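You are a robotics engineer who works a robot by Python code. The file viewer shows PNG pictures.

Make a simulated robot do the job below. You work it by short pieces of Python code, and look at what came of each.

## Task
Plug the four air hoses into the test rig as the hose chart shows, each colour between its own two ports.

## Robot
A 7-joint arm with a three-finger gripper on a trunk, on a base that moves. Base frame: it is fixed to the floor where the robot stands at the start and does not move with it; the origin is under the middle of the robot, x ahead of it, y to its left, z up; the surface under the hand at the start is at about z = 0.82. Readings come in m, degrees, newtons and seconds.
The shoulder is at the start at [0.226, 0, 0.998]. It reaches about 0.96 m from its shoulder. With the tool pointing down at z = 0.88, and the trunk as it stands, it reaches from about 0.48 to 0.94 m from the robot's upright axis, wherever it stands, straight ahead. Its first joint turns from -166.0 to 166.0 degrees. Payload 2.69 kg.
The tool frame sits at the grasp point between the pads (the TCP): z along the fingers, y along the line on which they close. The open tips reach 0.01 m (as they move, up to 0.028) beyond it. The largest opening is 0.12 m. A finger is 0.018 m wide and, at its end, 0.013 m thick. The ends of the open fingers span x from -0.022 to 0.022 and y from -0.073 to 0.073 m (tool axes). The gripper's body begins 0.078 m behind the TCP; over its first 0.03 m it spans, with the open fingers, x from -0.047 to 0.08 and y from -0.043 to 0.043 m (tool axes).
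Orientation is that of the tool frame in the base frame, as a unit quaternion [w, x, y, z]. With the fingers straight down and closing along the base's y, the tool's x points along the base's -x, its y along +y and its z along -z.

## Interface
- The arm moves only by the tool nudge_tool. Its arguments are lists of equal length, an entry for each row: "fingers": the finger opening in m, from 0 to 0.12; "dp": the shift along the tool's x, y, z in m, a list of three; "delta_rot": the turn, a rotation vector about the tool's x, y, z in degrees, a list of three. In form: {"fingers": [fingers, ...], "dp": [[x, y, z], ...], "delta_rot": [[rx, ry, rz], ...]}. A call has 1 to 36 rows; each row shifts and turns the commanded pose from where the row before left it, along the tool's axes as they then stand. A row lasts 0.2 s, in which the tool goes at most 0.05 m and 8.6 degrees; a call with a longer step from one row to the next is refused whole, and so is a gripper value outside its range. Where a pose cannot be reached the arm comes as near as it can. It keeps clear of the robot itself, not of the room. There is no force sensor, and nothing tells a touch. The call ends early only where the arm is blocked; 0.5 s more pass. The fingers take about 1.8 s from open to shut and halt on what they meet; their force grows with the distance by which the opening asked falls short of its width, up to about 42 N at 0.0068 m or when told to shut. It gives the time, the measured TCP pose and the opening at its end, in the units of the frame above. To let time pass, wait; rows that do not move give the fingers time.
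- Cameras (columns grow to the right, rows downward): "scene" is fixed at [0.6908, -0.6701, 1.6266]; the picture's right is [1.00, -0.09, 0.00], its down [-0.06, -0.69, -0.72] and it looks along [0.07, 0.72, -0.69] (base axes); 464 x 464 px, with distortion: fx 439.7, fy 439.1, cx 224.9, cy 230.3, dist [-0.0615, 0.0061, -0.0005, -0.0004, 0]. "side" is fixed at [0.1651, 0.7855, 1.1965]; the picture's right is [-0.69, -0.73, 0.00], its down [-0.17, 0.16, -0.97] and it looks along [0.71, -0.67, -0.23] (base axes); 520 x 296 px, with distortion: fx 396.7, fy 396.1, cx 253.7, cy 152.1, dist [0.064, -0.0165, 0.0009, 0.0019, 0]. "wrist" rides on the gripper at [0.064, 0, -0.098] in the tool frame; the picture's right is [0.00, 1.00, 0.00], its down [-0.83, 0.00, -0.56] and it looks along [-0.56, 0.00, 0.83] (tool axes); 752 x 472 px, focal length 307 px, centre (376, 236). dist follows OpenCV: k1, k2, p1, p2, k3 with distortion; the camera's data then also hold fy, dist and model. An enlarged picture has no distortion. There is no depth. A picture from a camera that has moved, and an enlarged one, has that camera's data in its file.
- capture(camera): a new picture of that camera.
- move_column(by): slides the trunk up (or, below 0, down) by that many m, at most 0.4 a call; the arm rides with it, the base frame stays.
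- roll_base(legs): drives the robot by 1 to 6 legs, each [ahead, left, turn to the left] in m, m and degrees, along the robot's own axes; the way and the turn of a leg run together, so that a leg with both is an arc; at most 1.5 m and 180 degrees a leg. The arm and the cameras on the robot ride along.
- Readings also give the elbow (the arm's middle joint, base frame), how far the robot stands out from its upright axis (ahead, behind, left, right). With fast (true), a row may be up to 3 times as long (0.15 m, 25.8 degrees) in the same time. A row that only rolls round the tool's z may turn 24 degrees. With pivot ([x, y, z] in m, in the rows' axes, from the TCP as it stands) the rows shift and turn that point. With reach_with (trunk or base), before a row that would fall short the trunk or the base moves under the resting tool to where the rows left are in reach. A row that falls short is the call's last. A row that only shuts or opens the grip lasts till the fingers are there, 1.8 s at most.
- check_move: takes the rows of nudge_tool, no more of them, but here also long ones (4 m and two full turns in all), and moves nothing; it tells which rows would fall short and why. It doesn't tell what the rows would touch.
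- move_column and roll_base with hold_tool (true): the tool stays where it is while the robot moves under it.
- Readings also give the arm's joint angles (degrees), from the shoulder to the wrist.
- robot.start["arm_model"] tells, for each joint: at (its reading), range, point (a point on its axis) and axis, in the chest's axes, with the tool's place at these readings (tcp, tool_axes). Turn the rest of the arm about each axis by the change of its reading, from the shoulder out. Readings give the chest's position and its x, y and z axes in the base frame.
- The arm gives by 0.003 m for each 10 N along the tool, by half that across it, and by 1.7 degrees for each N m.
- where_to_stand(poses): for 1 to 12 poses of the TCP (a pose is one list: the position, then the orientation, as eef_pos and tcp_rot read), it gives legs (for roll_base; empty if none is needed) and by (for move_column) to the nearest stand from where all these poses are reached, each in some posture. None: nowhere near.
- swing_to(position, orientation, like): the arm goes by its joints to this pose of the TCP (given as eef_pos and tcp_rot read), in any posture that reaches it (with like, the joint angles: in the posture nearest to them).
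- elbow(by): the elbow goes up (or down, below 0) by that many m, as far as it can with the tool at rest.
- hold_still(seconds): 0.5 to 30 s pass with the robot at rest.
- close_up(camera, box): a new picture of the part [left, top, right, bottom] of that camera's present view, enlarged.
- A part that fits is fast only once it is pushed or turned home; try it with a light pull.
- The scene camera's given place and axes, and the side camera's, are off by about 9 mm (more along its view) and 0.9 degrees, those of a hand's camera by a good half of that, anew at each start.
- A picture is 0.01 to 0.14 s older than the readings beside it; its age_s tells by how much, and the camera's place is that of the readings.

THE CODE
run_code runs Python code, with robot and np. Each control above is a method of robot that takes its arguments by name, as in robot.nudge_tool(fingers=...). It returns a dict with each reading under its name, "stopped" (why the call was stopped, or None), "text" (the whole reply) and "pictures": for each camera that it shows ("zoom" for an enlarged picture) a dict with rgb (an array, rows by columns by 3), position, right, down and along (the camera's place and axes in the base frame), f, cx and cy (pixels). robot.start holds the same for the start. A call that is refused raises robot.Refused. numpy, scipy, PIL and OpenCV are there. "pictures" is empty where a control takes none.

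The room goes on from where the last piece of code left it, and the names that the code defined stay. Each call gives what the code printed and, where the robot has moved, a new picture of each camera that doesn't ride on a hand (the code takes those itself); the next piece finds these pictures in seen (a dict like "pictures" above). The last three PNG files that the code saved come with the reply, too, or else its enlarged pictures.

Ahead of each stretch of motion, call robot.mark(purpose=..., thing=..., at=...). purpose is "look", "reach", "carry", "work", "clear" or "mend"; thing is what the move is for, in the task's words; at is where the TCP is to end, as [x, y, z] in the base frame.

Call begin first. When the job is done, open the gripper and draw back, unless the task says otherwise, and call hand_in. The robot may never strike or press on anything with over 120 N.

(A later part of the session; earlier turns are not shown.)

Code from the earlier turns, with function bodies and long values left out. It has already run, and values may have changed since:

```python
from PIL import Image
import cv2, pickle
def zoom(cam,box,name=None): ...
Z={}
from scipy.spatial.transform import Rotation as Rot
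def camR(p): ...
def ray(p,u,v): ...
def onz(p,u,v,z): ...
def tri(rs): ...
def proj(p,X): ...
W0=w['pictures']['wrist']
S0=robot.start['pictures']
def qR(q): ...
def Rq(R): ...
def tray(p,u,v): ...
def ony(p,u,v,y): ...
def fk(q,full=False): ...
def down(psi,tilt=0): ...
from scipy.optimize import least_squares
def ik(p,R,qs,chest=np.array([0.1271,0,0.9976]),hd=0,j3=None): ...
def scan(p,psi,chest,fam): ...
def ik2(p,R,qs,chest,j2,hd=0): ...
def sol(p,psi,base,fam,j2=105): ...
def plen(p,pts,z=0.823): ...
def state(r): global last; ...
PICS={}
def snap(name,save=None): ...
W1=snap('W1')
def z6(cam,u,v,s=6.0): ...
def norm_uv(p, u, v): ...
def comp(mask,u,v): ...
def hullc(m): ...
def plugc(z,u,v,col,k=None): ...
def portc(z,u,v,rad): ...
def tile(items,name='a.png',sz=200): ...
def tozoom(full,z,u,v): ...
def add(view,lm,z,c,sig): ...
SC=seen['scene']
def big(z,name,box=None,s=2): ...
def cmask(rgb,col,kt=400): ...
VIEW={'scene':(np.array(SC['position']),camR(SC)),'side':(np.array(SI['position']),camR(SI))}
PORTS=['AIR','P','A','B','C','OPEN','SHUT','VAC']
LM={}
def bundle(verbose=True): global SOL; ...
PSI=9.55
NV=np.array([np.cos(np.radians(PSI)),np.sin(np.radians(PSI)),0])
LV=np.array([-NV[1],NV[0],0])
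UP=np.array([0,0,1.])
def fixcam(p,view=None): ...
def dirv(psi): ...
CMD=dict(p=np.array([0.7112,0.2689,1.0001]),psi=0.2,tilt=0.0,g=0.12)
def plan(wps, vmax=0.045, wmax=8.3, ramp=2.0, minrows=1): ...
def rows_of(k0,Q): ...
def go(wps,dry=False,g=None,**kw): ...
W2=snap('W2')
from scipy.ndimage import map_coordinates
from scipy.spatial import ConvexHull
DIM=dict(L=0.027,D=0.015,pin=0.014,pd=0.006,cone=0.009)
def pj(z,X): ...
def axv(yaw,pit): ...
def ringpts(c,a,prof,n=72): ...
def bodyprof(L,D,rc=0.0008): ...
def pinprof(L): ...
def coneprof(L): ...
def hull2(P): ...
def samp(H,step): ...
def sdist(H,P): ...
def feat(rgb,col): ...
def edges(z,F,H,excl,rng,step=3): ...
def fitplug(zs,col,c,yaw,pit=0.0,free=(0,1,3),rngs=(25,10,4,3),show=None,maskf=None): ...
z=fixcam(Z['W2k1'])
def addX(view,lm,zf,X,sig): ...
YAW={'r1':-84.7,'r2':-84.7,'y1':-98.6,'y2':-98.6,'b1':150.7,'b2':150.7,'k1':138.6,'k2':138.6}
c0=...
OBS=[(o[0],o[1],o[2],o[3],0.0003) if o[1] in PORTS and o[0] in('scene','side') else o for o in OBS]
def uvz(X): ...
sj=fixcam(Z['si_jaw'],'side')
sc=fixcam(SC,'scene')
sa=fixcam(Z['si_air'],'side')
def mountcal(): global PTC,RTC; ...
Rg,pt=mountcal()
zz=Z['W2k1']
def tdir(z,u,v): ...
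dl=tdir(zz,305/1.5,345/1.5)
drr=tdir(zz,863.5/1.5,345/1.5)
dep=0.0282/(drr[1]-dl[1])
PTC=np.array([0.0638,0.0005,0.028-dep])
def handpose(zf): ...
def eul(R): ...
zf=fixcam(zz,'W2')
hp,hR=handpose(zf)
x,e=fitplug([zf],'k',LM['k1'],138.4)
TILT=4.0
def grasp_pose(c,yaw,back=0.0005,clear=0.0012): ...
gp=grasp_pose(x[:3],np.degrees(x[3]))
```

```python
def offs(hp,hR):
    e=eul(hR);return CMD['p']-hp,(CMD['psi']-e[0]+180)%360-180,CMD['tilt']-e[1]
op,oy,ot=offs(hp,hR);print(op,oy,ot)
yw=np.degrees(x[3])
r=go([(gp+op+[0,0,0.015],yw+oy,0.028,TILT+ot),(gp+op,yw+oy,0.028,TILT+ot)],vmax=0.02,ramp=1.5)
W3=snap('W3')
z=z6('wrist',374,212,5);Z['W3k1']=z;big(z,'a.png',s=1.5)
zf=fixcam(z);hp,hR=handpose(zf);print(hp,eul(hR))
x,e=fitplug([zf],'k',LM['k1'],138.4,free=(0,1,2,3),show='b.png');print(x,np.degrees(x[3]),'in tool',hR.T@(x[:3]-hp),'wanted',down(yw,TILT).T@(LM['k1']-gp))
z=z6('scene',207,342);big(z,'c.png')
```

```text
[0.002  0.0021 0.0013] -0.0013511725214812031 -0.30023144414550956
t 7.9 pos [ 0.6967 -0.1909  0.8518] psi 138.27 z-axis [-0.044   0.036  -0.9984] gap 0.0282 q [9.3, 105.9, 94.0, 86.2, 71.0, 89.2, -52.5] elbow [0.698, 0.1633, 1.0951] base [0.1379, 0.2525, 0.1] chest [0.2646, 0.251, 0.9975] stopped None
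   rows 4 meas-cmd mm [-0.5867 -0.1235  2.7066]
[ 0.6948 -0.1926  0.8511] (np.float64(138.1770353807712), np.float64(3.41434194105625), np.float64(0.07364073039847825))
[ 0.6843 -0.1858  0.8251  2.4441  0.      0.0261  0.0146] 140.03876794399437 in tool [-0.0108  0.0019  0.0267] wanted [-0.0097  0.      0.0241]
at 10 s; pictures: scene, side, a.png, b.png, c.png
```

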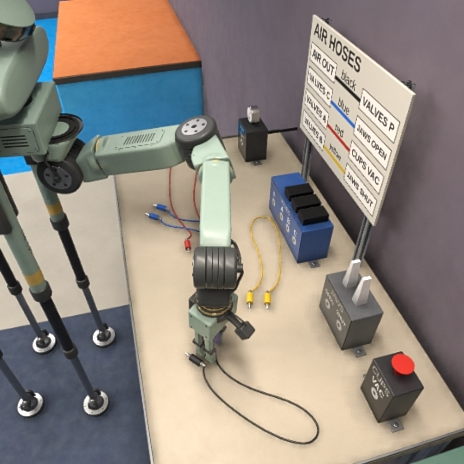

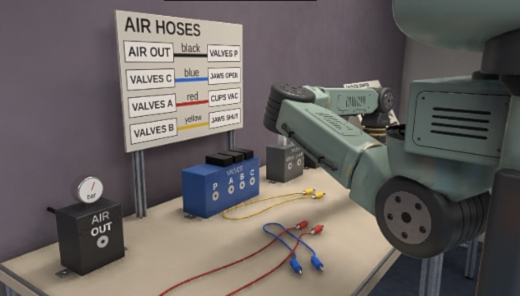

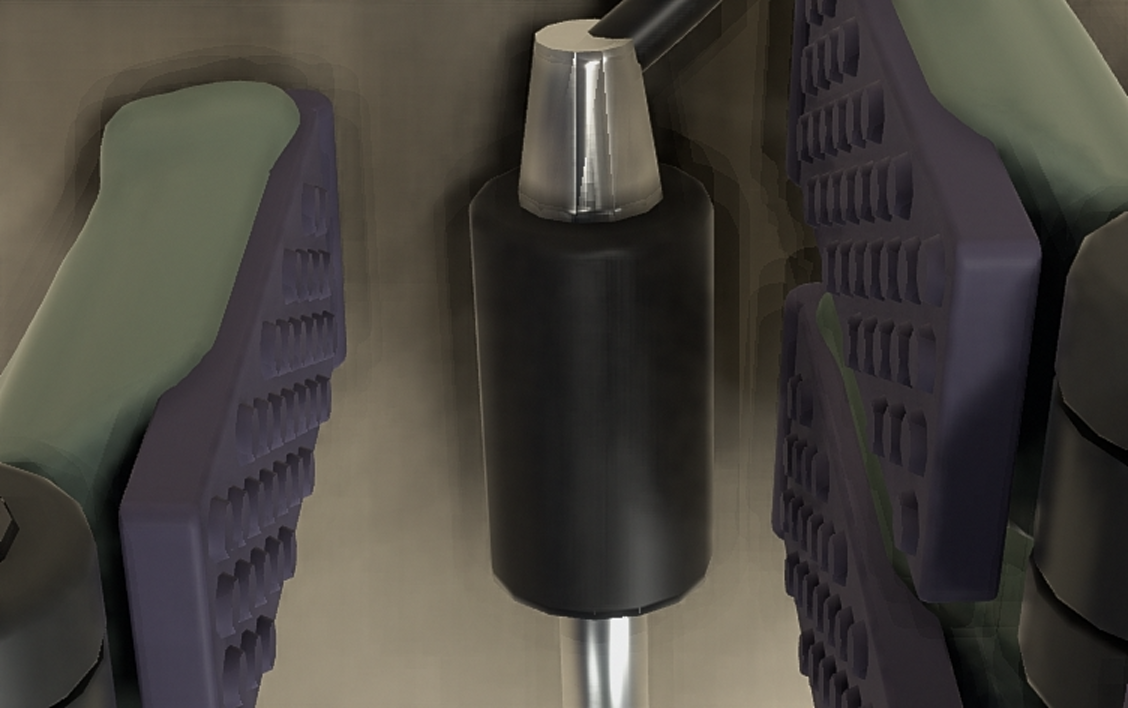

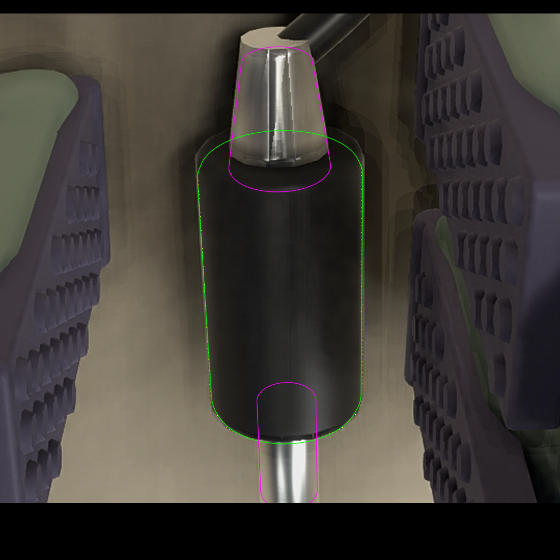

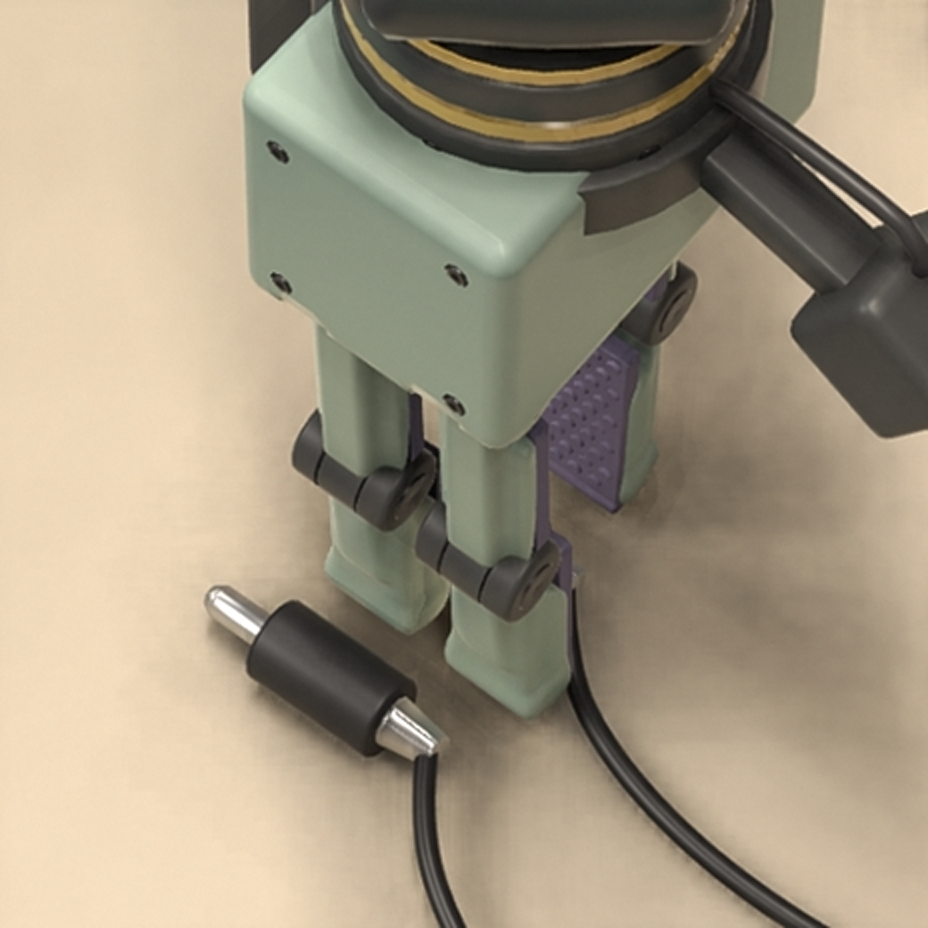

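```python
r=robot.capture(camera='wrist');print(r.keys());print(r['text'])
Wn=r['pictures']['wrist'];print(Wn['position'],W3['position'],Wn['age_s'],W3['age_s'])
print(handpose(fixcam(Wn))[0],eul(handpose(fixcam(Wn))[1]))
z=z6('wrist',385,195,4);big(z,'a.png',s=1.5)
zf=fixcam(z);hp,hR=handpose(zf)
x,e=fitplug([zf],'k',LM['k1'],138.4,free=(0,1,3),show='b.png',rngs=(10,4,3));print(x,np.degrees(x[3]),'in tool',hR.T@(x[:3]-hp),'wanted',down(yw,TILT).T@(LM['k1']-gp))
```

```text
dict_keys(['stopped', 'text', 'taken', 'pictures'])
taken
[ 0.748  -0.2376  0.9469] [ 0.748  -0.2378  0.9468] 0.044 0.036
[ 0.6948 -0.1926  0.8511] (np.float64(138.1746903362244), np.float64(3.412937854371182), np.float64(0.08064936611762474))
[ 0.6859 -0.185   0.8244  2.3913  0.      0.0261  0.0146] 137.01172600176807 in tool [-0.0101  0.0003  0.0273] wanted [-0.0097  0.      0.0241]
at 10 s; pictures: a.png, b.png
```

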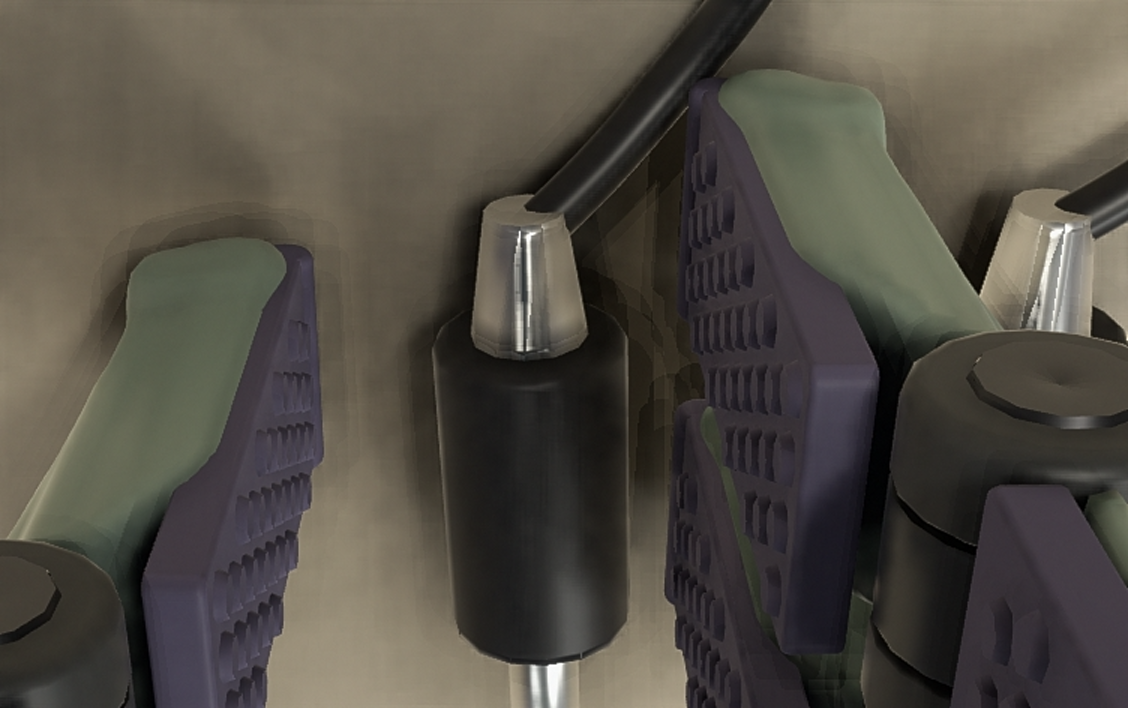

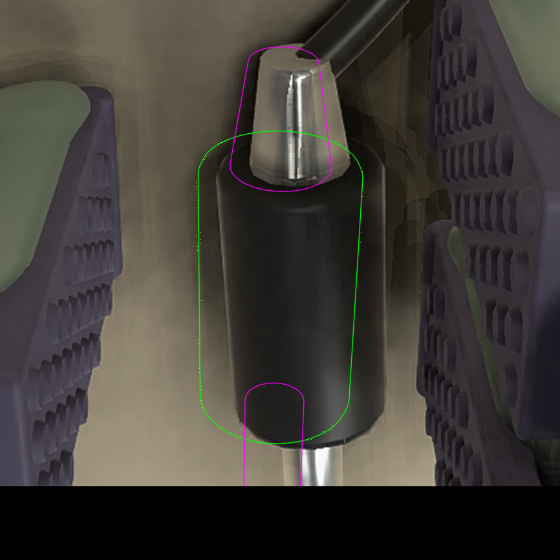

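```python
robot.mark(purpose='mend',thing='black hose, first plug',at=gp.tolist())
a_=dirv(yw);l_=dirv(yw+90);base_=CMD['p'].copy()
Q=np.array([np.r_[base_+d,CMD['psi'],0.028,CMD['tilt']] for d in [UP*0.006,UP*0.006+l_*0.0035,UP*0.002+l_*0.0035,l_*0.0035-UP*0.0003]])
def run(Q,**kw):
    k0=np.r_[CMD['p'],CMD['psi'],CMD['g'],CMD['tilt']]
    r=robot.nudge_tool(**rows_of(k0,Q),**kw)
    CMD.update(p=Q[-1,:3].copy(),psi=Q[-1,3],g=Q[-1,4],tilt=Q[-1,5])
    p,R=state(r);print('   rows',len(Q),'meas-cmd mm',(p-CMD['p'])*1e3)
    if r['stopped']: print(r['text'])
    return r
r=run(Q)
z=z6('wrist',385,195,4);big(z,'a.png',s=1.5)
zf=fixcam(z);hp,hR=handpose(zf);print(hp,eul(hR),hp-gp)
big(z6('scene',207,342),'c.png')
```

```text
t 10.7 pos [ 0.6931 -0.1934  0.8498] psi 138.27 z-axis [-0.0471  0.0393 -0.9981] gap 0.0282 q [9.6, 105.8, 94.2, 86.1, 71.0, 89.2, -52.8] elbow [0.702, 0.1581, 1.0927] base [0.138, 0.2525, 0.1] chest [0.2649, 0.2508, 0.9973] stopped None
   rows 4 meas-cmd mm [-1.865  -0.0044  1.0066]
[ 0.6936 -0.1944  0.8484] (np.float64(138.2303063374753), np.float64(3.63898917324955), np.float64(-0.044228992134580924)) [-0.0016 -0.0015  0.0006]
at 11 s; pictures: scene, side, a.png, c.png
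```

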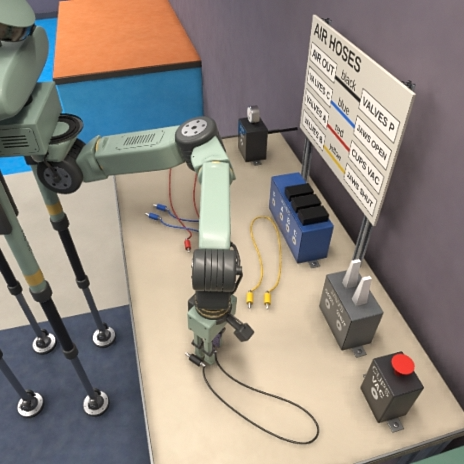

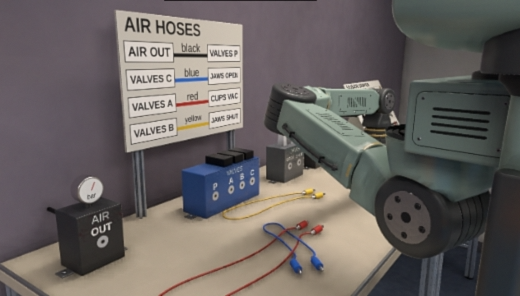

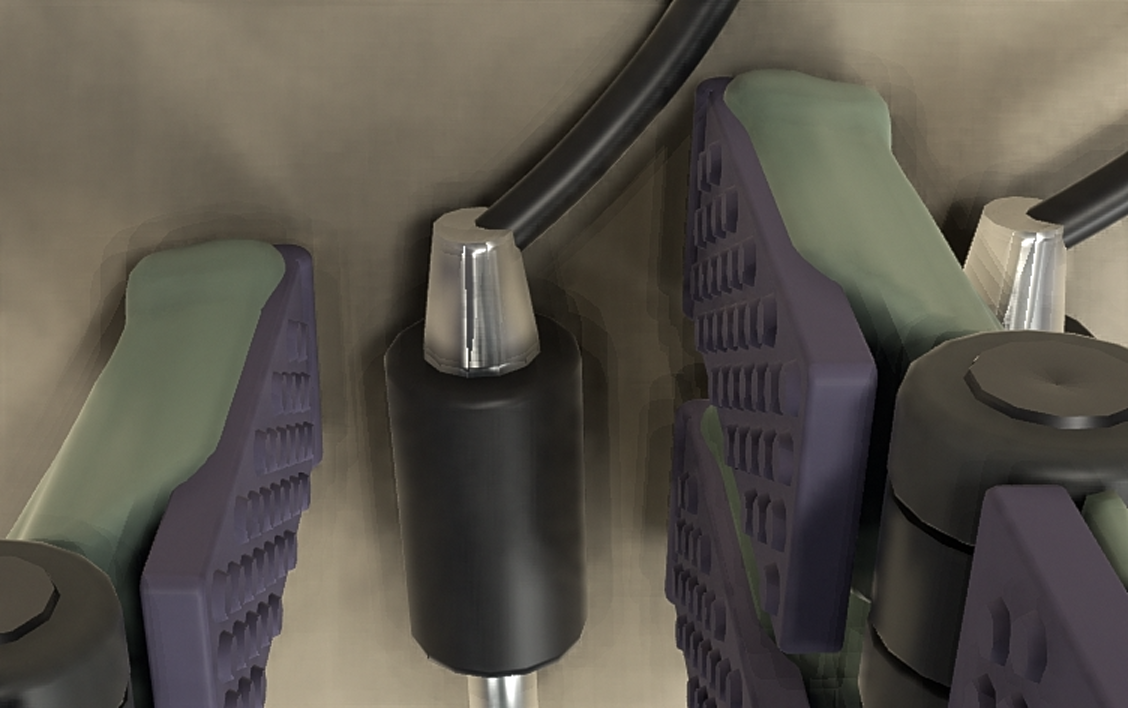

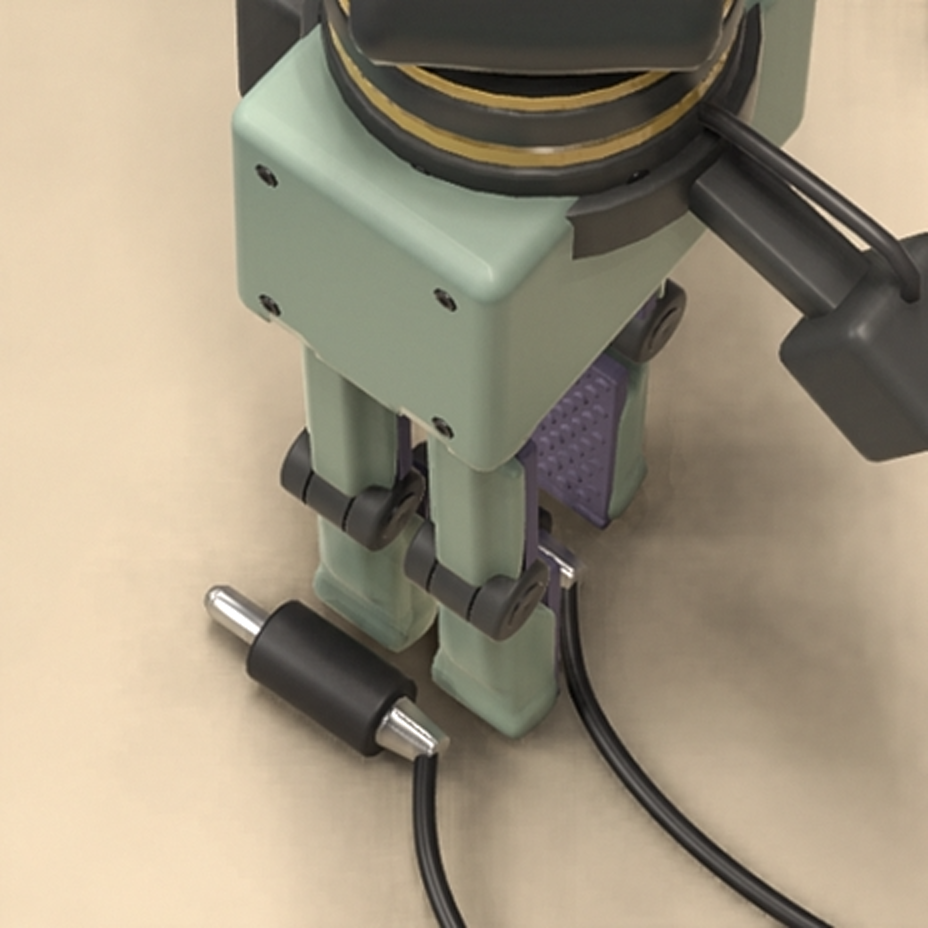

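```python
def feat(rgb,col):
    f=cv2.GaussianBlur(rgb.astype(np.float32),(0,0),0.9);r,g,b=f[...,0],f[...,1],f[...,2]
    return {'r':r-g,'y':g-b,'b':b-r,'k':-(r-b)*4-(r+g+b)/3}[col]
z=z6('wrist',374,215,5);zf=fixcam(z);hp,hR=handpose(zf)
c0=hp+hR@np.array([-0.0112,-0.0008,0.0245])
x,e=fitplug([zf],'k',c0,140,free=(0,1,2,3),show='b.png',rngs=(12,6,3));print(x,np.degrees(x[3]),'in tool',hR.T@(x[:3]-hp),'wanted',down(yw,TILT).T@(LM['k1']-gp))
```

```text
[ 0.6853 -0.186   0.8239  2.461   0.      0.0261  0.0146] 141.0072188231396 in tool [-0.0102 -0.0007  0.0251] wanted [-0.0097  0.      0.0241]
at 11 s; pictures: b.png
```

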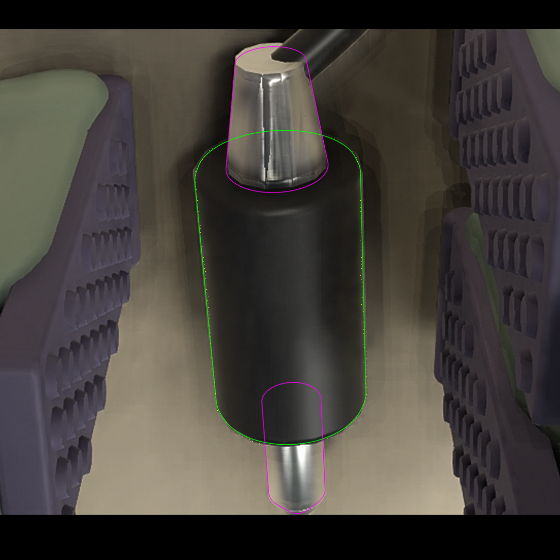

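```python
robot.mark(purpose='reach',thing='black hose, first plug',at=gp.tolist())
p1=CMD['p']+a_*0.0008-UP*0.001-l_*0.0005
GRIP=0.0105
r=run(np.array([np.r_[p1,CMD['psi'],0.028,CMD['tilt']],np.r_[p1,CMD['psi'],GRIP,CMD['tilt']]]))
z=z6('wrist',376,205,4);big(z,'a.png',s=1.5)
zf=fixcam(z);hp,hR=handpose(zf);print(hp,eul(hR),hp-gp)
```

```text
t 12.0 pos [ 0.693  -0.1916  0.8484] psi 138.17 z-axis [-0.0437  0.0424 -0.9981] gap 0.0148 q [9.5, 105.9, 94.3, 86.4, 71.1, 89.1, -52.9] elbow [0.702, 0.1581, 1.0927] base [0.1379, 0.2525, 0.1] chest [0.2648, 0.2509, 0.9973] stopped None
   rows 2 meas-cmd mm [-1.6981  0.8908  0.6066]
[ 0.6933 -0.1942  0.8471] (np.float64(138.10691585297846), np.float64(3.536513281723935), np.float64(-0.04405150158202598)) [-0.002  -0.0013 -0.0006]
at 12 s; pictures: scene, side, a.png
```

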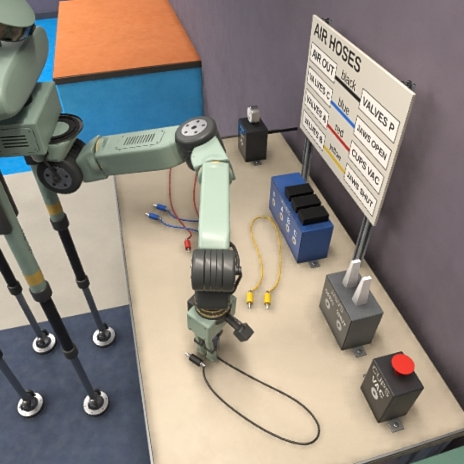

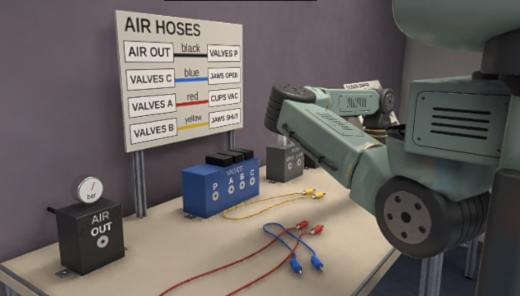

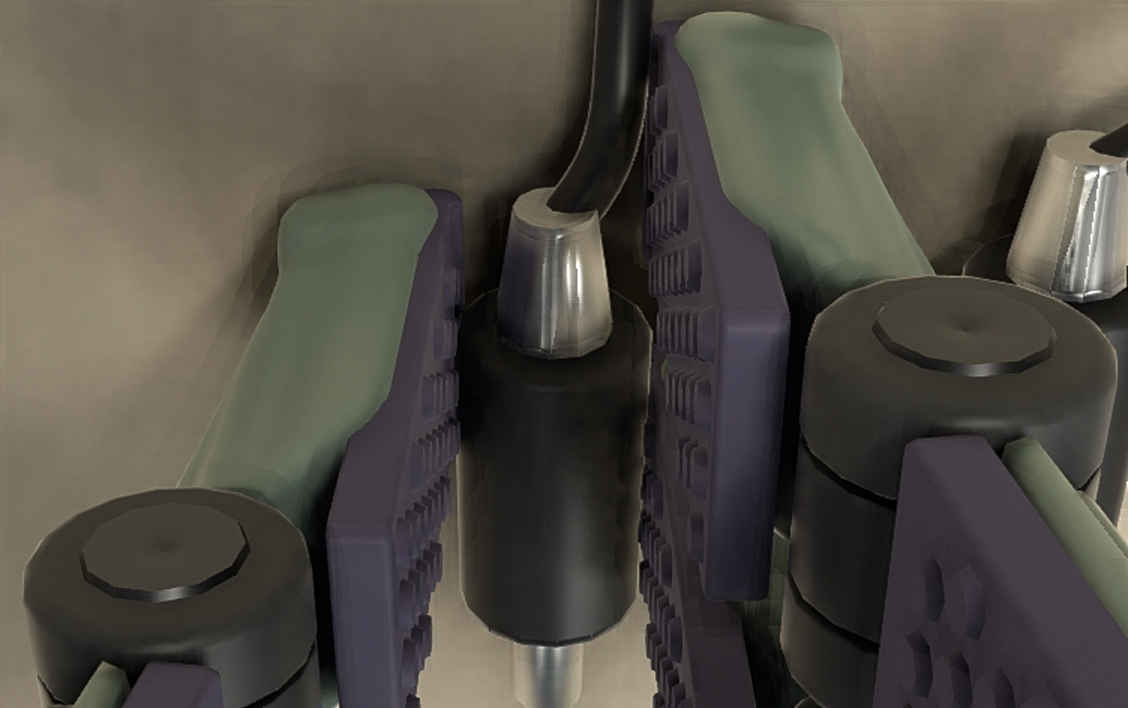

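```python
z=z6('wrist',374,212,5);zf=fixcam(z);hp,hR=handpose(zf)
c0=hp+hR@np.array([-0.0096,0.0,0.024])
x,e=fitplug([zf],'k',c0,138.2,free=(0,1,2,3),show='b.png',rngs=(8,4,3));print(x,np.degrees(x[3]),'in tool',hR.T@(x[:3]-hp))
INH=dict(c=hR.T@(x[:3]-hp),a=hR.T@axv(x[3],x[4]));print(INH)
def tip_t(): return INH['c']+INH['a']*(DIM['L']/2+DIM['pin'])
def pre_pose(port,gap):
    a=INH['a'];tl=np.degrees(np.arctan2(a[2],-a[0]));ps=PSI-np.degrees(np.arcsin(a[1]))
    R=down(ps,tl);return LM[port]-NV*gap-R@tip_t(),ps,tl
pp,ps,tl=pre_pose('P',0.02);print(pp,ps,tl)
op,oy,ot=offs(hp,hR);print(op,oy,ot)
c=CMD['p']
wp=[(c+[0,0.003,0.03],CMD['psi']-3,GRIP),(np.array([0.70,-0.10,0.945]),108,GRIP),(np.array([0.735,0.08,0.945]),55,GRIP),(pp+op-NV*0.035+UP*0.012-LV*0.01,ps+8,GRIP),(pp+op,ps+oy,GRIP,tl+ot)]
Q=go(wp,dry=True);print(Q)
```

```text
[ 0.6848 -0.1864  0.8233  2.3976  0.      0.0261  0.0146] 137.37212718487413 in tool [-0.01   -0.0002  0.0245]
{'c': array([-0.01  , -0.0002,  0.0245]), 'a': array([-0.998 , -0.0128,  0.0617])}
[0.8304 0.2006 0.8906] 10.282065966799301 3.537077203385995
[0.0014 0.0017 0.0007] 0.33656693276665806 0.16325527413055552
18 rows every row is in reach
[[  0.6947  -0.192    0.8588 137.5628   0.0105   3.6998]
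 [  0.6948  -0.1847   0.8905 132.8792   0.0105   3.6998]
 [  0.696   -0.1598   0.9191 124.7273   0.0105   3.6998]
 [  0.6978  -0.1304   0.9373 116.5754   0.0105   3.6998]
 [  0.6999  -0.1014   0.945  108.4235   0.0105   3.6998]
 [  0.7027  -0.0739   0.945  100.2717   0.0105   3.6998]
 [  0.7065  -0.0457   0.945   92.1199   0.0105   3.6998]
 [  0.7112  -0.0173   0.945   83.9681   0.0105   3.6998]
 [  0.7169   0.0111   0.945   75.8163   0.0105   3.6998]
 [  0.7234   0.0389   0.945   67.6645   0.0105   3.6998]
 [  0.7307   0.0657   0.945   59.5126   0.0105   3.6998]
 [  0.7388   0.0914   0.9443  51.3608   0.0105   3.6998]
 [  0.7489   0.1169   0.9384  43.209    0.0105   3.6998]
 [  0.7617   0.1418   0.9282  35.0572   0.0105   3.6998]
 [  0.7778   0.165    0.916   26.9053   0.0105   3.6998]
 [  0.7977   0.1856   0.904   18.7535   0.0105   3.6998]
 [  0.822    0.1985   0.8946  12.6438   0.0105   3.7001]
 [  0.8318   0.2024   0.8913  10.6186   0.0105   3.7003]]
at 12 s; pictures: scene, side, b.png
```

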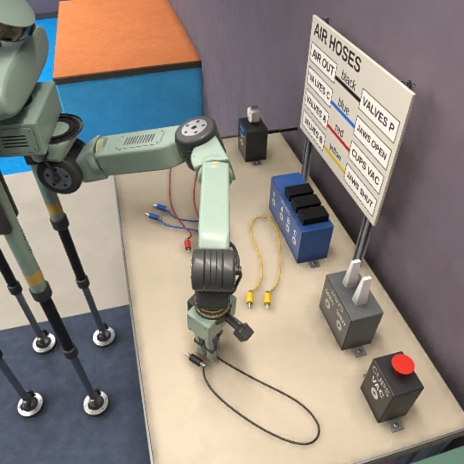

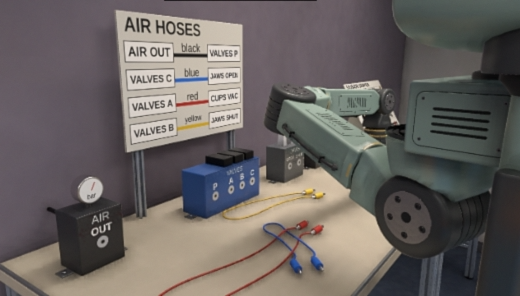

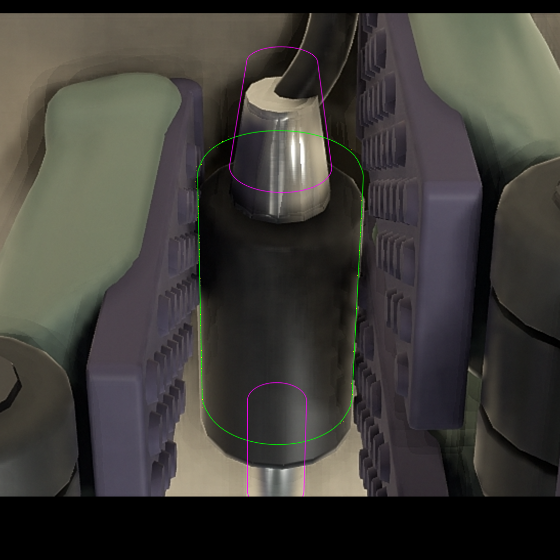

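```python
for zz_ in (0.0235,0.0255):
    c0=hp+hR@np.array([-0.0122-(zz_-0.0245)*0.6,-0.0002,zz_])
    x,e=fitplug([zf],'k',c0,137.6,free=(0,1,2,3),show='b.png',rngs=(6,4,3));print(x,np.degrees(x[3]),'in tool',hR.T@(x[:3]-hp))
zs=z6('scene',205,345);big(zs,'c.png')
big(z6('wrist',374,222,5),'a.png',s=1.5)
```

```text
[ 0.6827 -0.1845  0.8232  2.397   0.      0.0261  0.0146] 137.33881628328103 in tool [-0.0129 -0.0002  0.0247]
[ 0.6827 -0.1844  0.8232  2.3969  0.      0.0261  0.0146] 137.3342783374233 in tool [-0.0129 -0.0002  0.0247]
at 12 s; pictures: b.png, c.png, a.png
```

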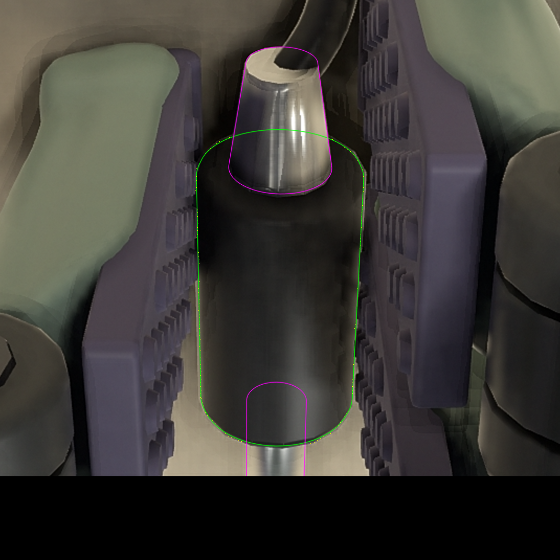

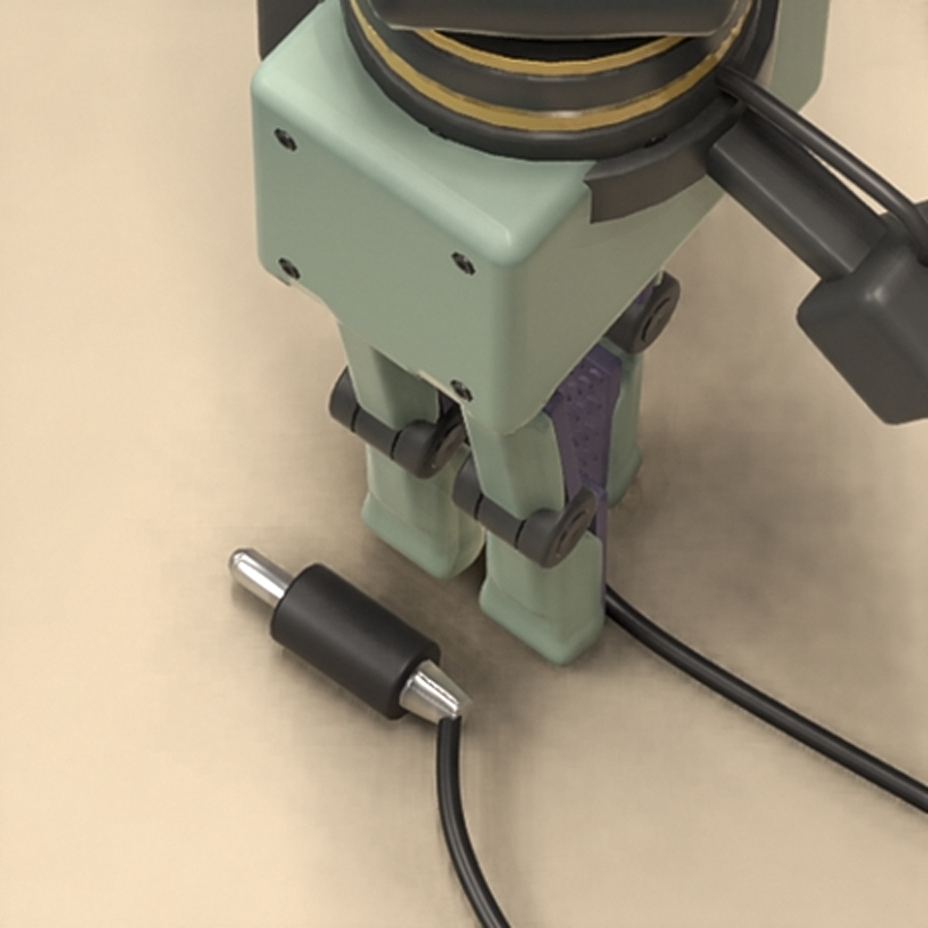

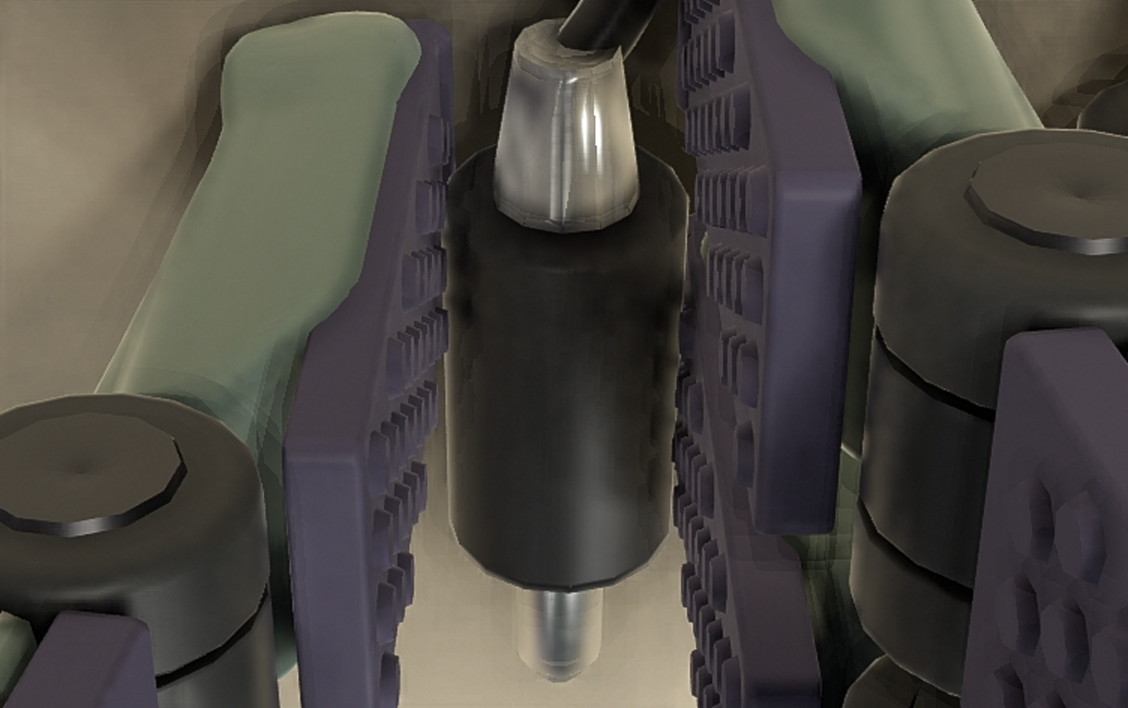

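```python
INH=dict(c=hR.T@(x[:3]-hp),a=hR.T@axv(x[3],x[4]))
pp,ps,tl=pre_pose('P',0.018);print(pp,ps,tl)
op=np.array([0.0012,0.0012,0.0003]);oy=0.2;ot=0.1
c=CMD['p']
wp=[(c+[0,0.003,0.03],CMD['psi']-3,GRIP),(np.array([0.70,-0.10,0.94]),108,GRIP),(np.array([0.735,0.08,0.94]),55,GRIP),(pp+op-NV*0.035+UP*0.012-LV*0.012,ps+9,GRIP),(pp+op,ps+oy,GRIP,tl+ot)]
robot.mark(purpose='carry',thing='black hose, plug to VALVES P',at=pp.tolist())
r=go(wp,g=GRIP,wmax=7.0)
W4=snap('W4','a.png')
z=z6('wrist',376,250,3);big(z,'b.png',s=1.5)
big(z6('scene',262,203),'c.png')
```

```text
[0.8295 0.2005 0.8907] 10.319914803061575 3.5371063082336613
t 16.8 pos [0.832  0.2041 0.8917] psi 10.57 z-axis [ 0.0632  0.0119 -0.9979] gap 0.0148 q [-49.5, 100.1, 77.6, 109.5, 79.7, 96.9, 107.8] elbow [0.6211, 0.4975, 1.0663] base [0.1379, 0.2525, 0.1] chest [0.2639, 0.2522, 0.9963] stopped None
   rows 21 meas-cmd mm [1.2552 2.4086 0.651 ]
at 17 s; pictures: scene, side, a.png, b.png, c.png
```

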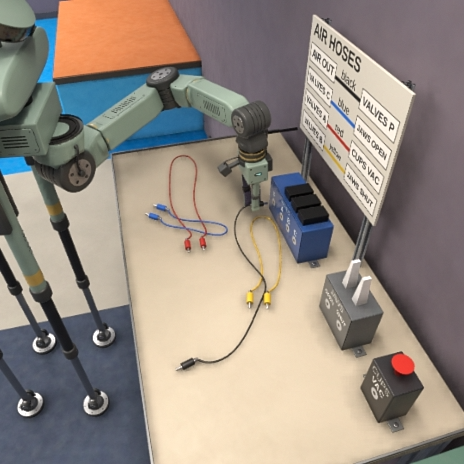

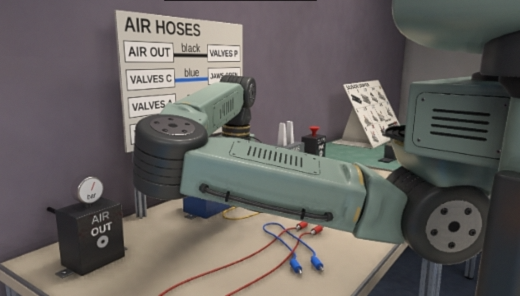

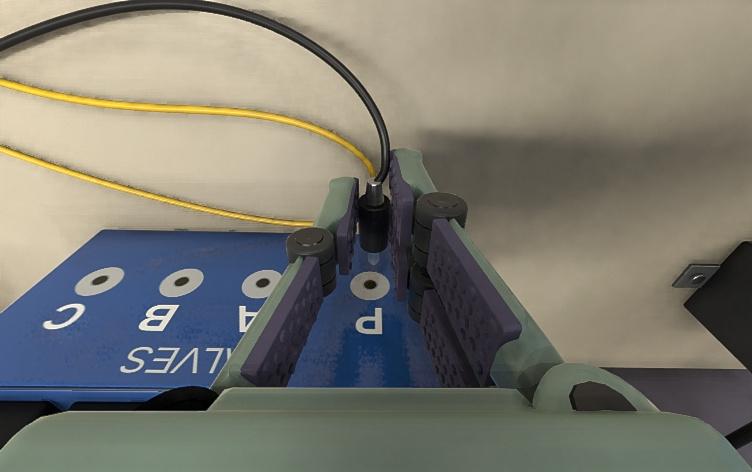

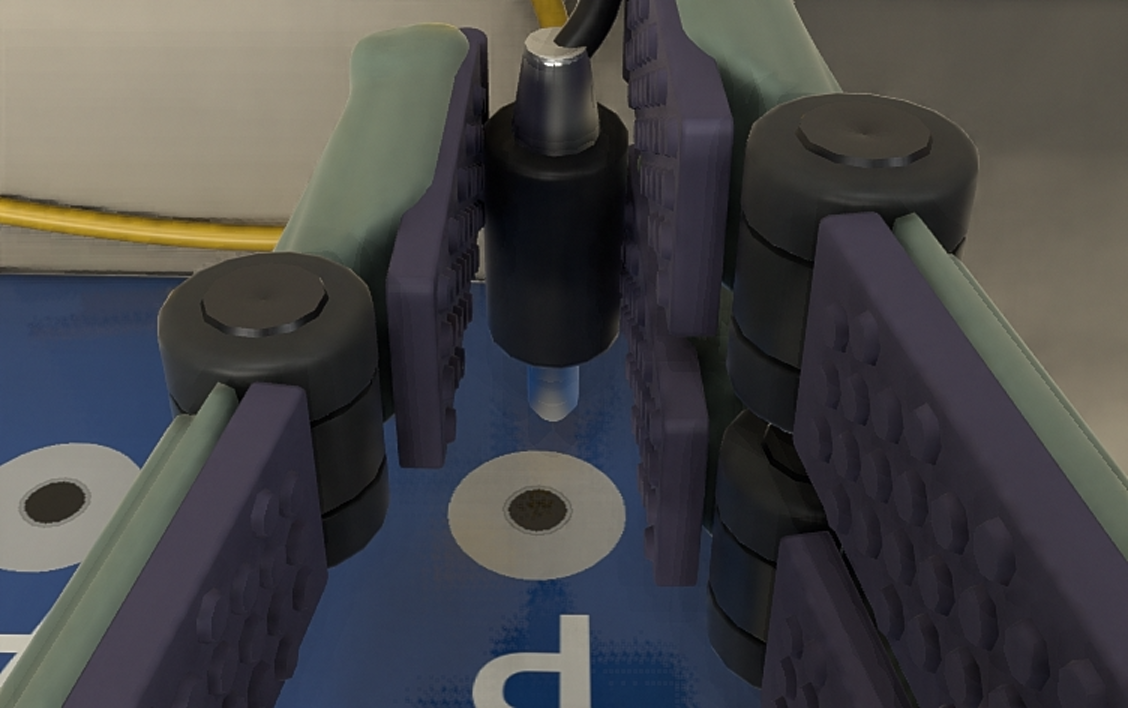

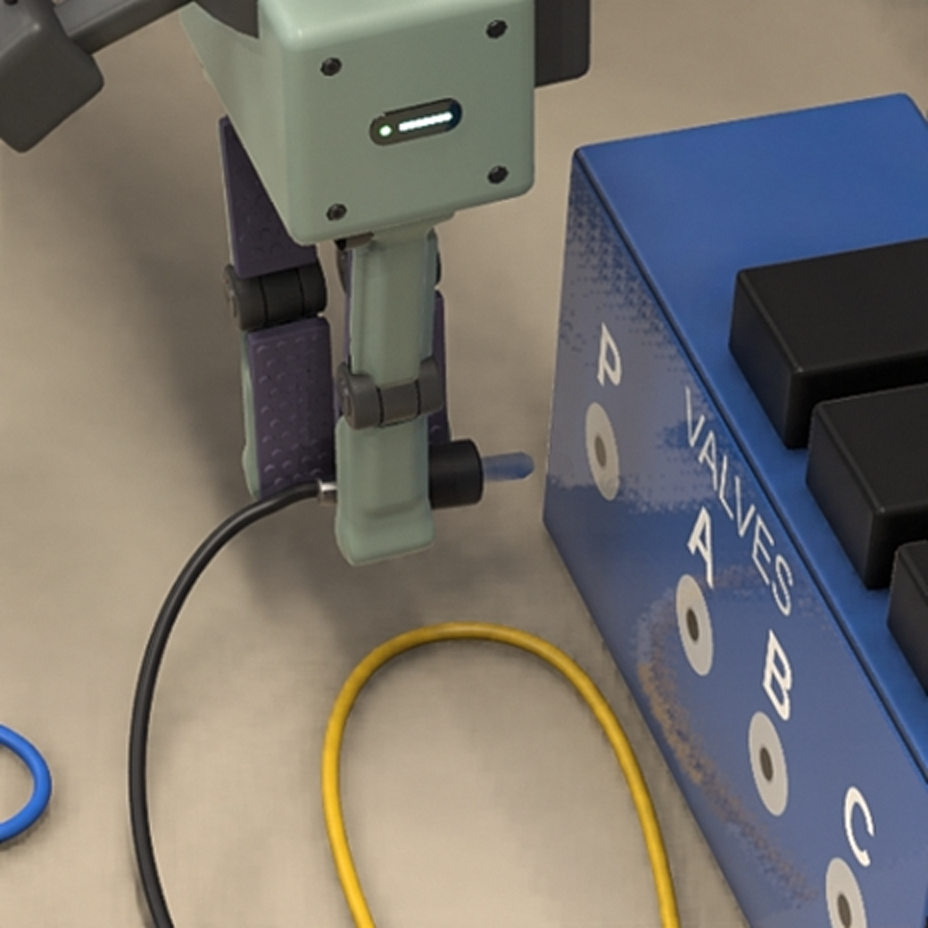

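```python
RP=0.011
def circ(c,r,n=120):
    t=np.linspace(0,2*np.pi,n,endpoint=False);return c+r*(np.outer(np.cos(t),LV)+np.outer(np.sin(t),UP))
def portfit(z,c,r=None,rngs=(30,8,3),excl=[],fixr=False):
    r=r or RP;c=np.array(c,float);F=cv2.GaussianBlur(z['rgb'][...,0].astype(np.float32),(0,0),0.9)
    for rg in rngs:
        H=hull2(pj(z,circ(c,r)));size=np.ptp(H,axis=0).max()
        E=edges(z,F,H,excl,max(2,rg*min(1,size/200)),step=max(1.5,size/60))
        def f(y): return sdist(hull2(pj(z,circ(c+(y[0]*LV+y[1]*UP)*1e-3,r+(0 if fixr else y[2]*1e-3)))),E)
        s=least_squares(f,np.zeros(3),loss='cauchy',f_scale=max(0.5,rg/8));c=c+(s.x[0]*LV+s.x[1]*UP)*1e-3;r+=0 if fixr else s.x[2]*1e-3
    return c,r,float(np.mean(np.abs(s.fun)<0.6)),hull2(pj(z,circ(c,r)))
def addports(view,names,sig=0.0003,save='a.png'):
    P_=PICS[view];VIEW[view]=(np.array(P_['position']),camR(P_));items=[]
    for lm in names:
        u,v=proj(fixcam(P_),LM[lm]);z=z6('wrist',u,v);zf=fixcam(z)
        c,r_,q,H=portfit(zf,LM[lm]);print(view,lm,'d mm',np.round([(c-LM[lm])@LV*1e3,(c-LM[lm])[2]*1e3],2),'r %.3f'%(r_*1e3),'inl %.2f'%q)
        addX(view,lm,zf,c,sig);items.append((z,pj(zf,c)[0],np.int32(H)[:,None]))
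    tile(items,save)
addports('W4',['P','B','C'])
# same circle fit for the scene camera's ports that are visible
for lm in ['P','A','B','C','OPEN','SHUT','VAC']:
    u,v=proj(fixcam(SC,'scene'),LM[lm]);zf=fixcam(z6('scene',u,v),'scene');c,r_,q,H=portfit(zf,LM[lm],rngs=(10,6))
    print('scene',lm,np.round([(c-LM[lm])@LV*1e3,(c-LM[lm])[2]*1e3],2),'r %.3f'%(r_*1e3),q)
bundle()
```

```text
W4 P d mm [1.36 1.23] r 10.969 inl 0.85
W4 B d mm [2.26 1.57] r 10.907 inl 0.95
W4 C d mm [2.71 1.67] r 10.938 inl 0.93
scene P [-0.04 -0.15] r 10.988 1.0
scene A [ 0.21 -0.12] r 11.049 1.0
scene B [-0.07 -0.06] r 11.012 1.0
scene C [ 0.14 -0.16] r 11.007 1.0
scene OPEN [ 0.38 -0.31] r 11.080 1.0
scene SHUT [ 0.19 -0.19] r 11.054 1.0
scene VAC [ 0.08 -0.11] r 11.092 1.0
cost 22.1 n 102 mount mm [ 2.0357  0.8131 -2.2577] +- [0.7551 1.5902 2.1194] deg [ 0.1995 -0.0075  0.053 ] +- [0.1145 0.1145 0.1282] zp 0.8243+-0.0027 zport 0.8670
   scene [-6.8  7.2 -3.3] [ 0.11 -0.35  0.04]
   side [ 6.1  1.1 -0.8] [-0.02  0.46 -0.13]
   W0 [0.5 0.  0.1] [-0.06 -0.02 -0.03]
   W1 [-0.2  0.7  0.1] [0.08 0.02 0.07]
   W2 [0.1 0.  0.2] [ 0.02 -0.03  0.02]
   W4 [-0.2 -0.6 -0.2] [ 0.02  0.03 -0.07]
   A [0.8981 0.1515 0.8669] [0.8 0.8 2.7]
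   AIR [0.8368 0.5127 0.8668] [1.5 1.6 2.7]
   B [0.9057 0.107  0.867 ] [0.8 0.7 2.7]
   C [0.9133 0.0624 0.867 ] [0.7 0.7 2.7]
   OPEN [ 0.9465 -0.1324  0.867 ] [0.8 0.8 2.7]
   P [0.888  0.2109 0.867 ] [0.9 0.9 2.7]
   SHUT [ 0.9559 -0.1879  0.867 ] [0.9 0.9 2.7]
   VAC [ 0.9815 -0.3385  0.8669] [1.2 1.2 2.7]
   b1 [0.5638 0.23   0.8243] [0.9 1.  2.7]
   b2 [0.5841 0.2661 0.8243] [1.  1.1 2.7]
   k1 [ 0.6871 -0.1855  0.8243] [0.7 0.7 2.7]
   k2 [ 0.6606 -0.2158  0.8243] [0.8 0.9 2.7]
   r1 [0.6528 0.113  0.8244] [0.7 0.7 2.7]
   r2 [0.6915 0.1168 0.8244] [0.7 0.7 2.7]
   y1 [ 0.789  -0.0708  0.8243] [0.5 0.6 2.7]
   y2 [ 0.8282 -0.0767  0.8243] [0.6 0.6 2.7]
  worst [('scene', 'r2', [-0.8, 1.7]), ('scene', 'r1', [1.0, 0.9]), ('W0', 'P', [-0.2, -1.0]), ('W1', 'r1', [-0.0, -0.7])]
at 17 s; pictures: a.png
```

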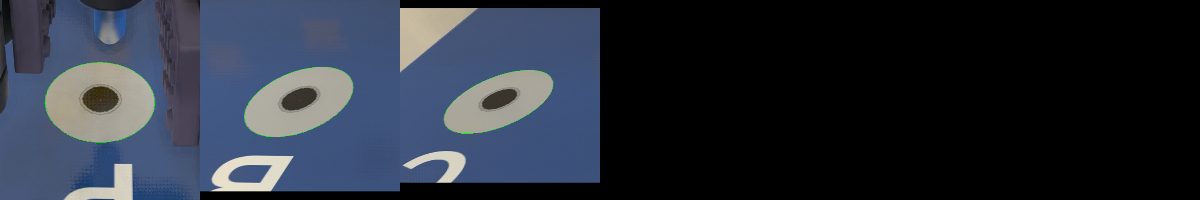

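```python
def fingerhulls(z,hp,hR,gap):
    out=[]
    for (x0,x1,sg) in[(-0.0095,0.0095,-1),(0.0035,0.0225,1),(-0.0225,-0.0035,1)]:
        B=np.array([[x_,sg*y_,z_] for x_ in(x0,x1) for y_ in(gap/2+0.0003,gap/2+0.015) for z_ in(-0.035,0.029)]);out.append(hull2(pj(z,hp+B@hR.T)))
    return out
def gedges(z,H,excl,rng,step):
    F=cv2.GaussianBlur(z['rgb'].astype(np.float32),(0,0),0.8)
    P,N=samp(H,step);ok=np.ones(len(P),bool)
    for E in excl: ok&=sdist(E,P)>2.5
    h,w_=F.shape[:2];ok&=(P[:,0]>4)&(P[:,0]<w_-4)&(P[:,1]>4)&(P[:,1]<h-4);P,N=P[ok],N[ok]
    if not len(P): return P
    t=np.arange(-rng,rng+.01,0.25);X=P[:,None]+N[:,None]*t[None,:,None]-0.5
    V=np.stack([map_coordinates(F[...,i],[X[...,1],X[...,0]],order=3,mode='nearest') for i in range(3)],-1)
    G=np.linalg.norm(V[:,4:]-V[:,:-4],axis=-1);k=G.argmax(1);st=G.max(1)
    good=(st>3)&(k>0)&(k<G.shape[1]-1);return (P+N*t[2:-2][k][:,None])[good]
def heldfit(zw,zs,hp,hR,x0,rngs=(0.0012,0.0006,0.0004),show='b.png',port=None,gap=0.0148,extra=None):
    x=np.array(x0,float);sc=np.array([1e-3]*3+[0.03]*2);zz=[z for z in(zw,zs) if z is not None]
    def H(z,x,k): return hull2(pj(z,ringpts(x[:3],axv(x[3],x[4]),[bodyprof,lambda L,D:pinprof(L),lambda L,D:coneprof(L)][k](DIM['L'],DIM['D']),48)))
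    for rg in rngs:
        Es=[]
        for z in zz:
            px=z['f']/np.linalg.norm(x[:3]-z['position']);fh=fingerhulls(z,hp,hR,gap);fh=fh[:1] if z is zs else fh
            if z is zs:
                ex0=fh+[H(z,x,1),H(z,x,2)]
            else: ex0=fh+[H(z,x,1),H(z,x,2)]
            for k,ex in[(0,ex0),(1,fh[:1]+[H(z,x,0)]),(2,fh[:1]+[H(z,x,0)])]:
                if k==2 and z is zs: continue
                Es.append((z,k,gedges(z,H(z,x,k),ex,max(2.0,rg*px),max(1.0,px*0.0003)),1.0 if z is zs else 0.35*(0.3 if k==2 else 1)))
        def f(y): return np.concatenate([w_*sdist(H(z,x+y*sc,k),E) for z,k,E,w_ in Es if len(E)]+[0.2*y])
        s=least_squares(f,np.zeros(5),loss='cauchy',f_scale=0.5);x=x+s.x*sc
    ims=[]
    for z in zz:
        S=3;im=cv2.resize(z['rgb'],None,fx=S,fy=S,interpolation=cv2.INTER_CUBIC);Hs=[H(z,x,k) for k in range(3)]
        if port is not None: Hs.append(hull2(pj(z,circ(LM[port],RP))))
        for h_ in Hs: cv2.polylines(im,[np.int32((h_*S-0.5)*8)],True,(0,255,0),1,cv2.LINE_AA,3)
        for z2,k,E,w_ in Es:
            if z2 is z:
                for e in E: cv2.circle(im,(int(e[0]*S),int(e[1]*S)),1,(255,0,0),-1)
        Pn=np.vstack(Hs)*S;m=(Pn.min(0)+Pn.max(0))/2;s_=int((Pn.max(0)-Pn.min(0)).max()*0.55)
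        im=cv2.copyMakeBorder(im,s_,s_,s_,s_,cv2.BORDER_CONSTANT);ims.append(cv2.resize(im[int(m[1]):int(m[1])+2*s_,int(m[0]):int(m[0])+2*s_],(700,700),interpolation=cv2.INTER_AREA))
    Image.fromarray(np.hstack(ims)).save(show);return x
def inh_x(hp,hR):
    a=hR@INH['a'];return np.r_[hp+hR@INH['c'],np.arctan2(a[1],a[0]),np.arcsin(a[2])]
def report(x,port,hp,hR):
    a=axv(x[3],x[4]);tip=x[:3]+a*(DIM['L']/2+DIM['pin']);d=tip-LM[port]
    print('tip-port mm: n %.2f l %.2f z %.2f'%(d@NV*1e3,d@LV*1e3,d[2]*1e3),'yaw err %.2f pitch %.2f'%(np.degrees(x[3])-PSI,np.degrees(x[4])),'in hand',hR.T@(x[:3]-hp),hR.T@a);return d
Pm=np.array([LM[k] for k in PORTS]);U,S_,Vt=np.linalg.svd(Pm[:,:2]-Pm[:,:2].mean(0));nv=Vt[1]*np.sign(Vt[1][0]);PSI=np.degrees(np.arctan2(nv[1],nv[0]));NV=dirv(PSI);LV=dirv(PSI+90);print(PSI)
mountcal()
zw=fixcam(z6('wrist',374,238,3.6),'W4');zs=fixcam(z6('scene',262,203),'scene');hp,hR=handpose(zw);print(hp,eul(hR))
x0=inh_x(hp,hR);report(x0,'P',hp,hR)
x=heldfit(zw,zs,hp,hR,x0,port='P');d=report(x,'P',hp,hR)
```

```text
9.65164608178887
[0.8318 0.2028 0.8904] (np.float64(10.63020509724302), np.float64(3.672301029283448), np.float64(-0.054504924373918545))
tip-port mm: n -15.60 l 1.47 z -0.39 yaw err 0.21 pitch 0.14 in hand [-0.0129 -0.0002  0.0247] [-0.998  -0.0134  0.0617]
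tip-port mm: n -15.97 l 1.61 z -1.29 yaw err 0.48 pitch -2.94 in hand [-0.0126 -0.0002  0.0242] [-0.9933 -0.0086  0.1152]
at 17 s; pictures: b.png
```

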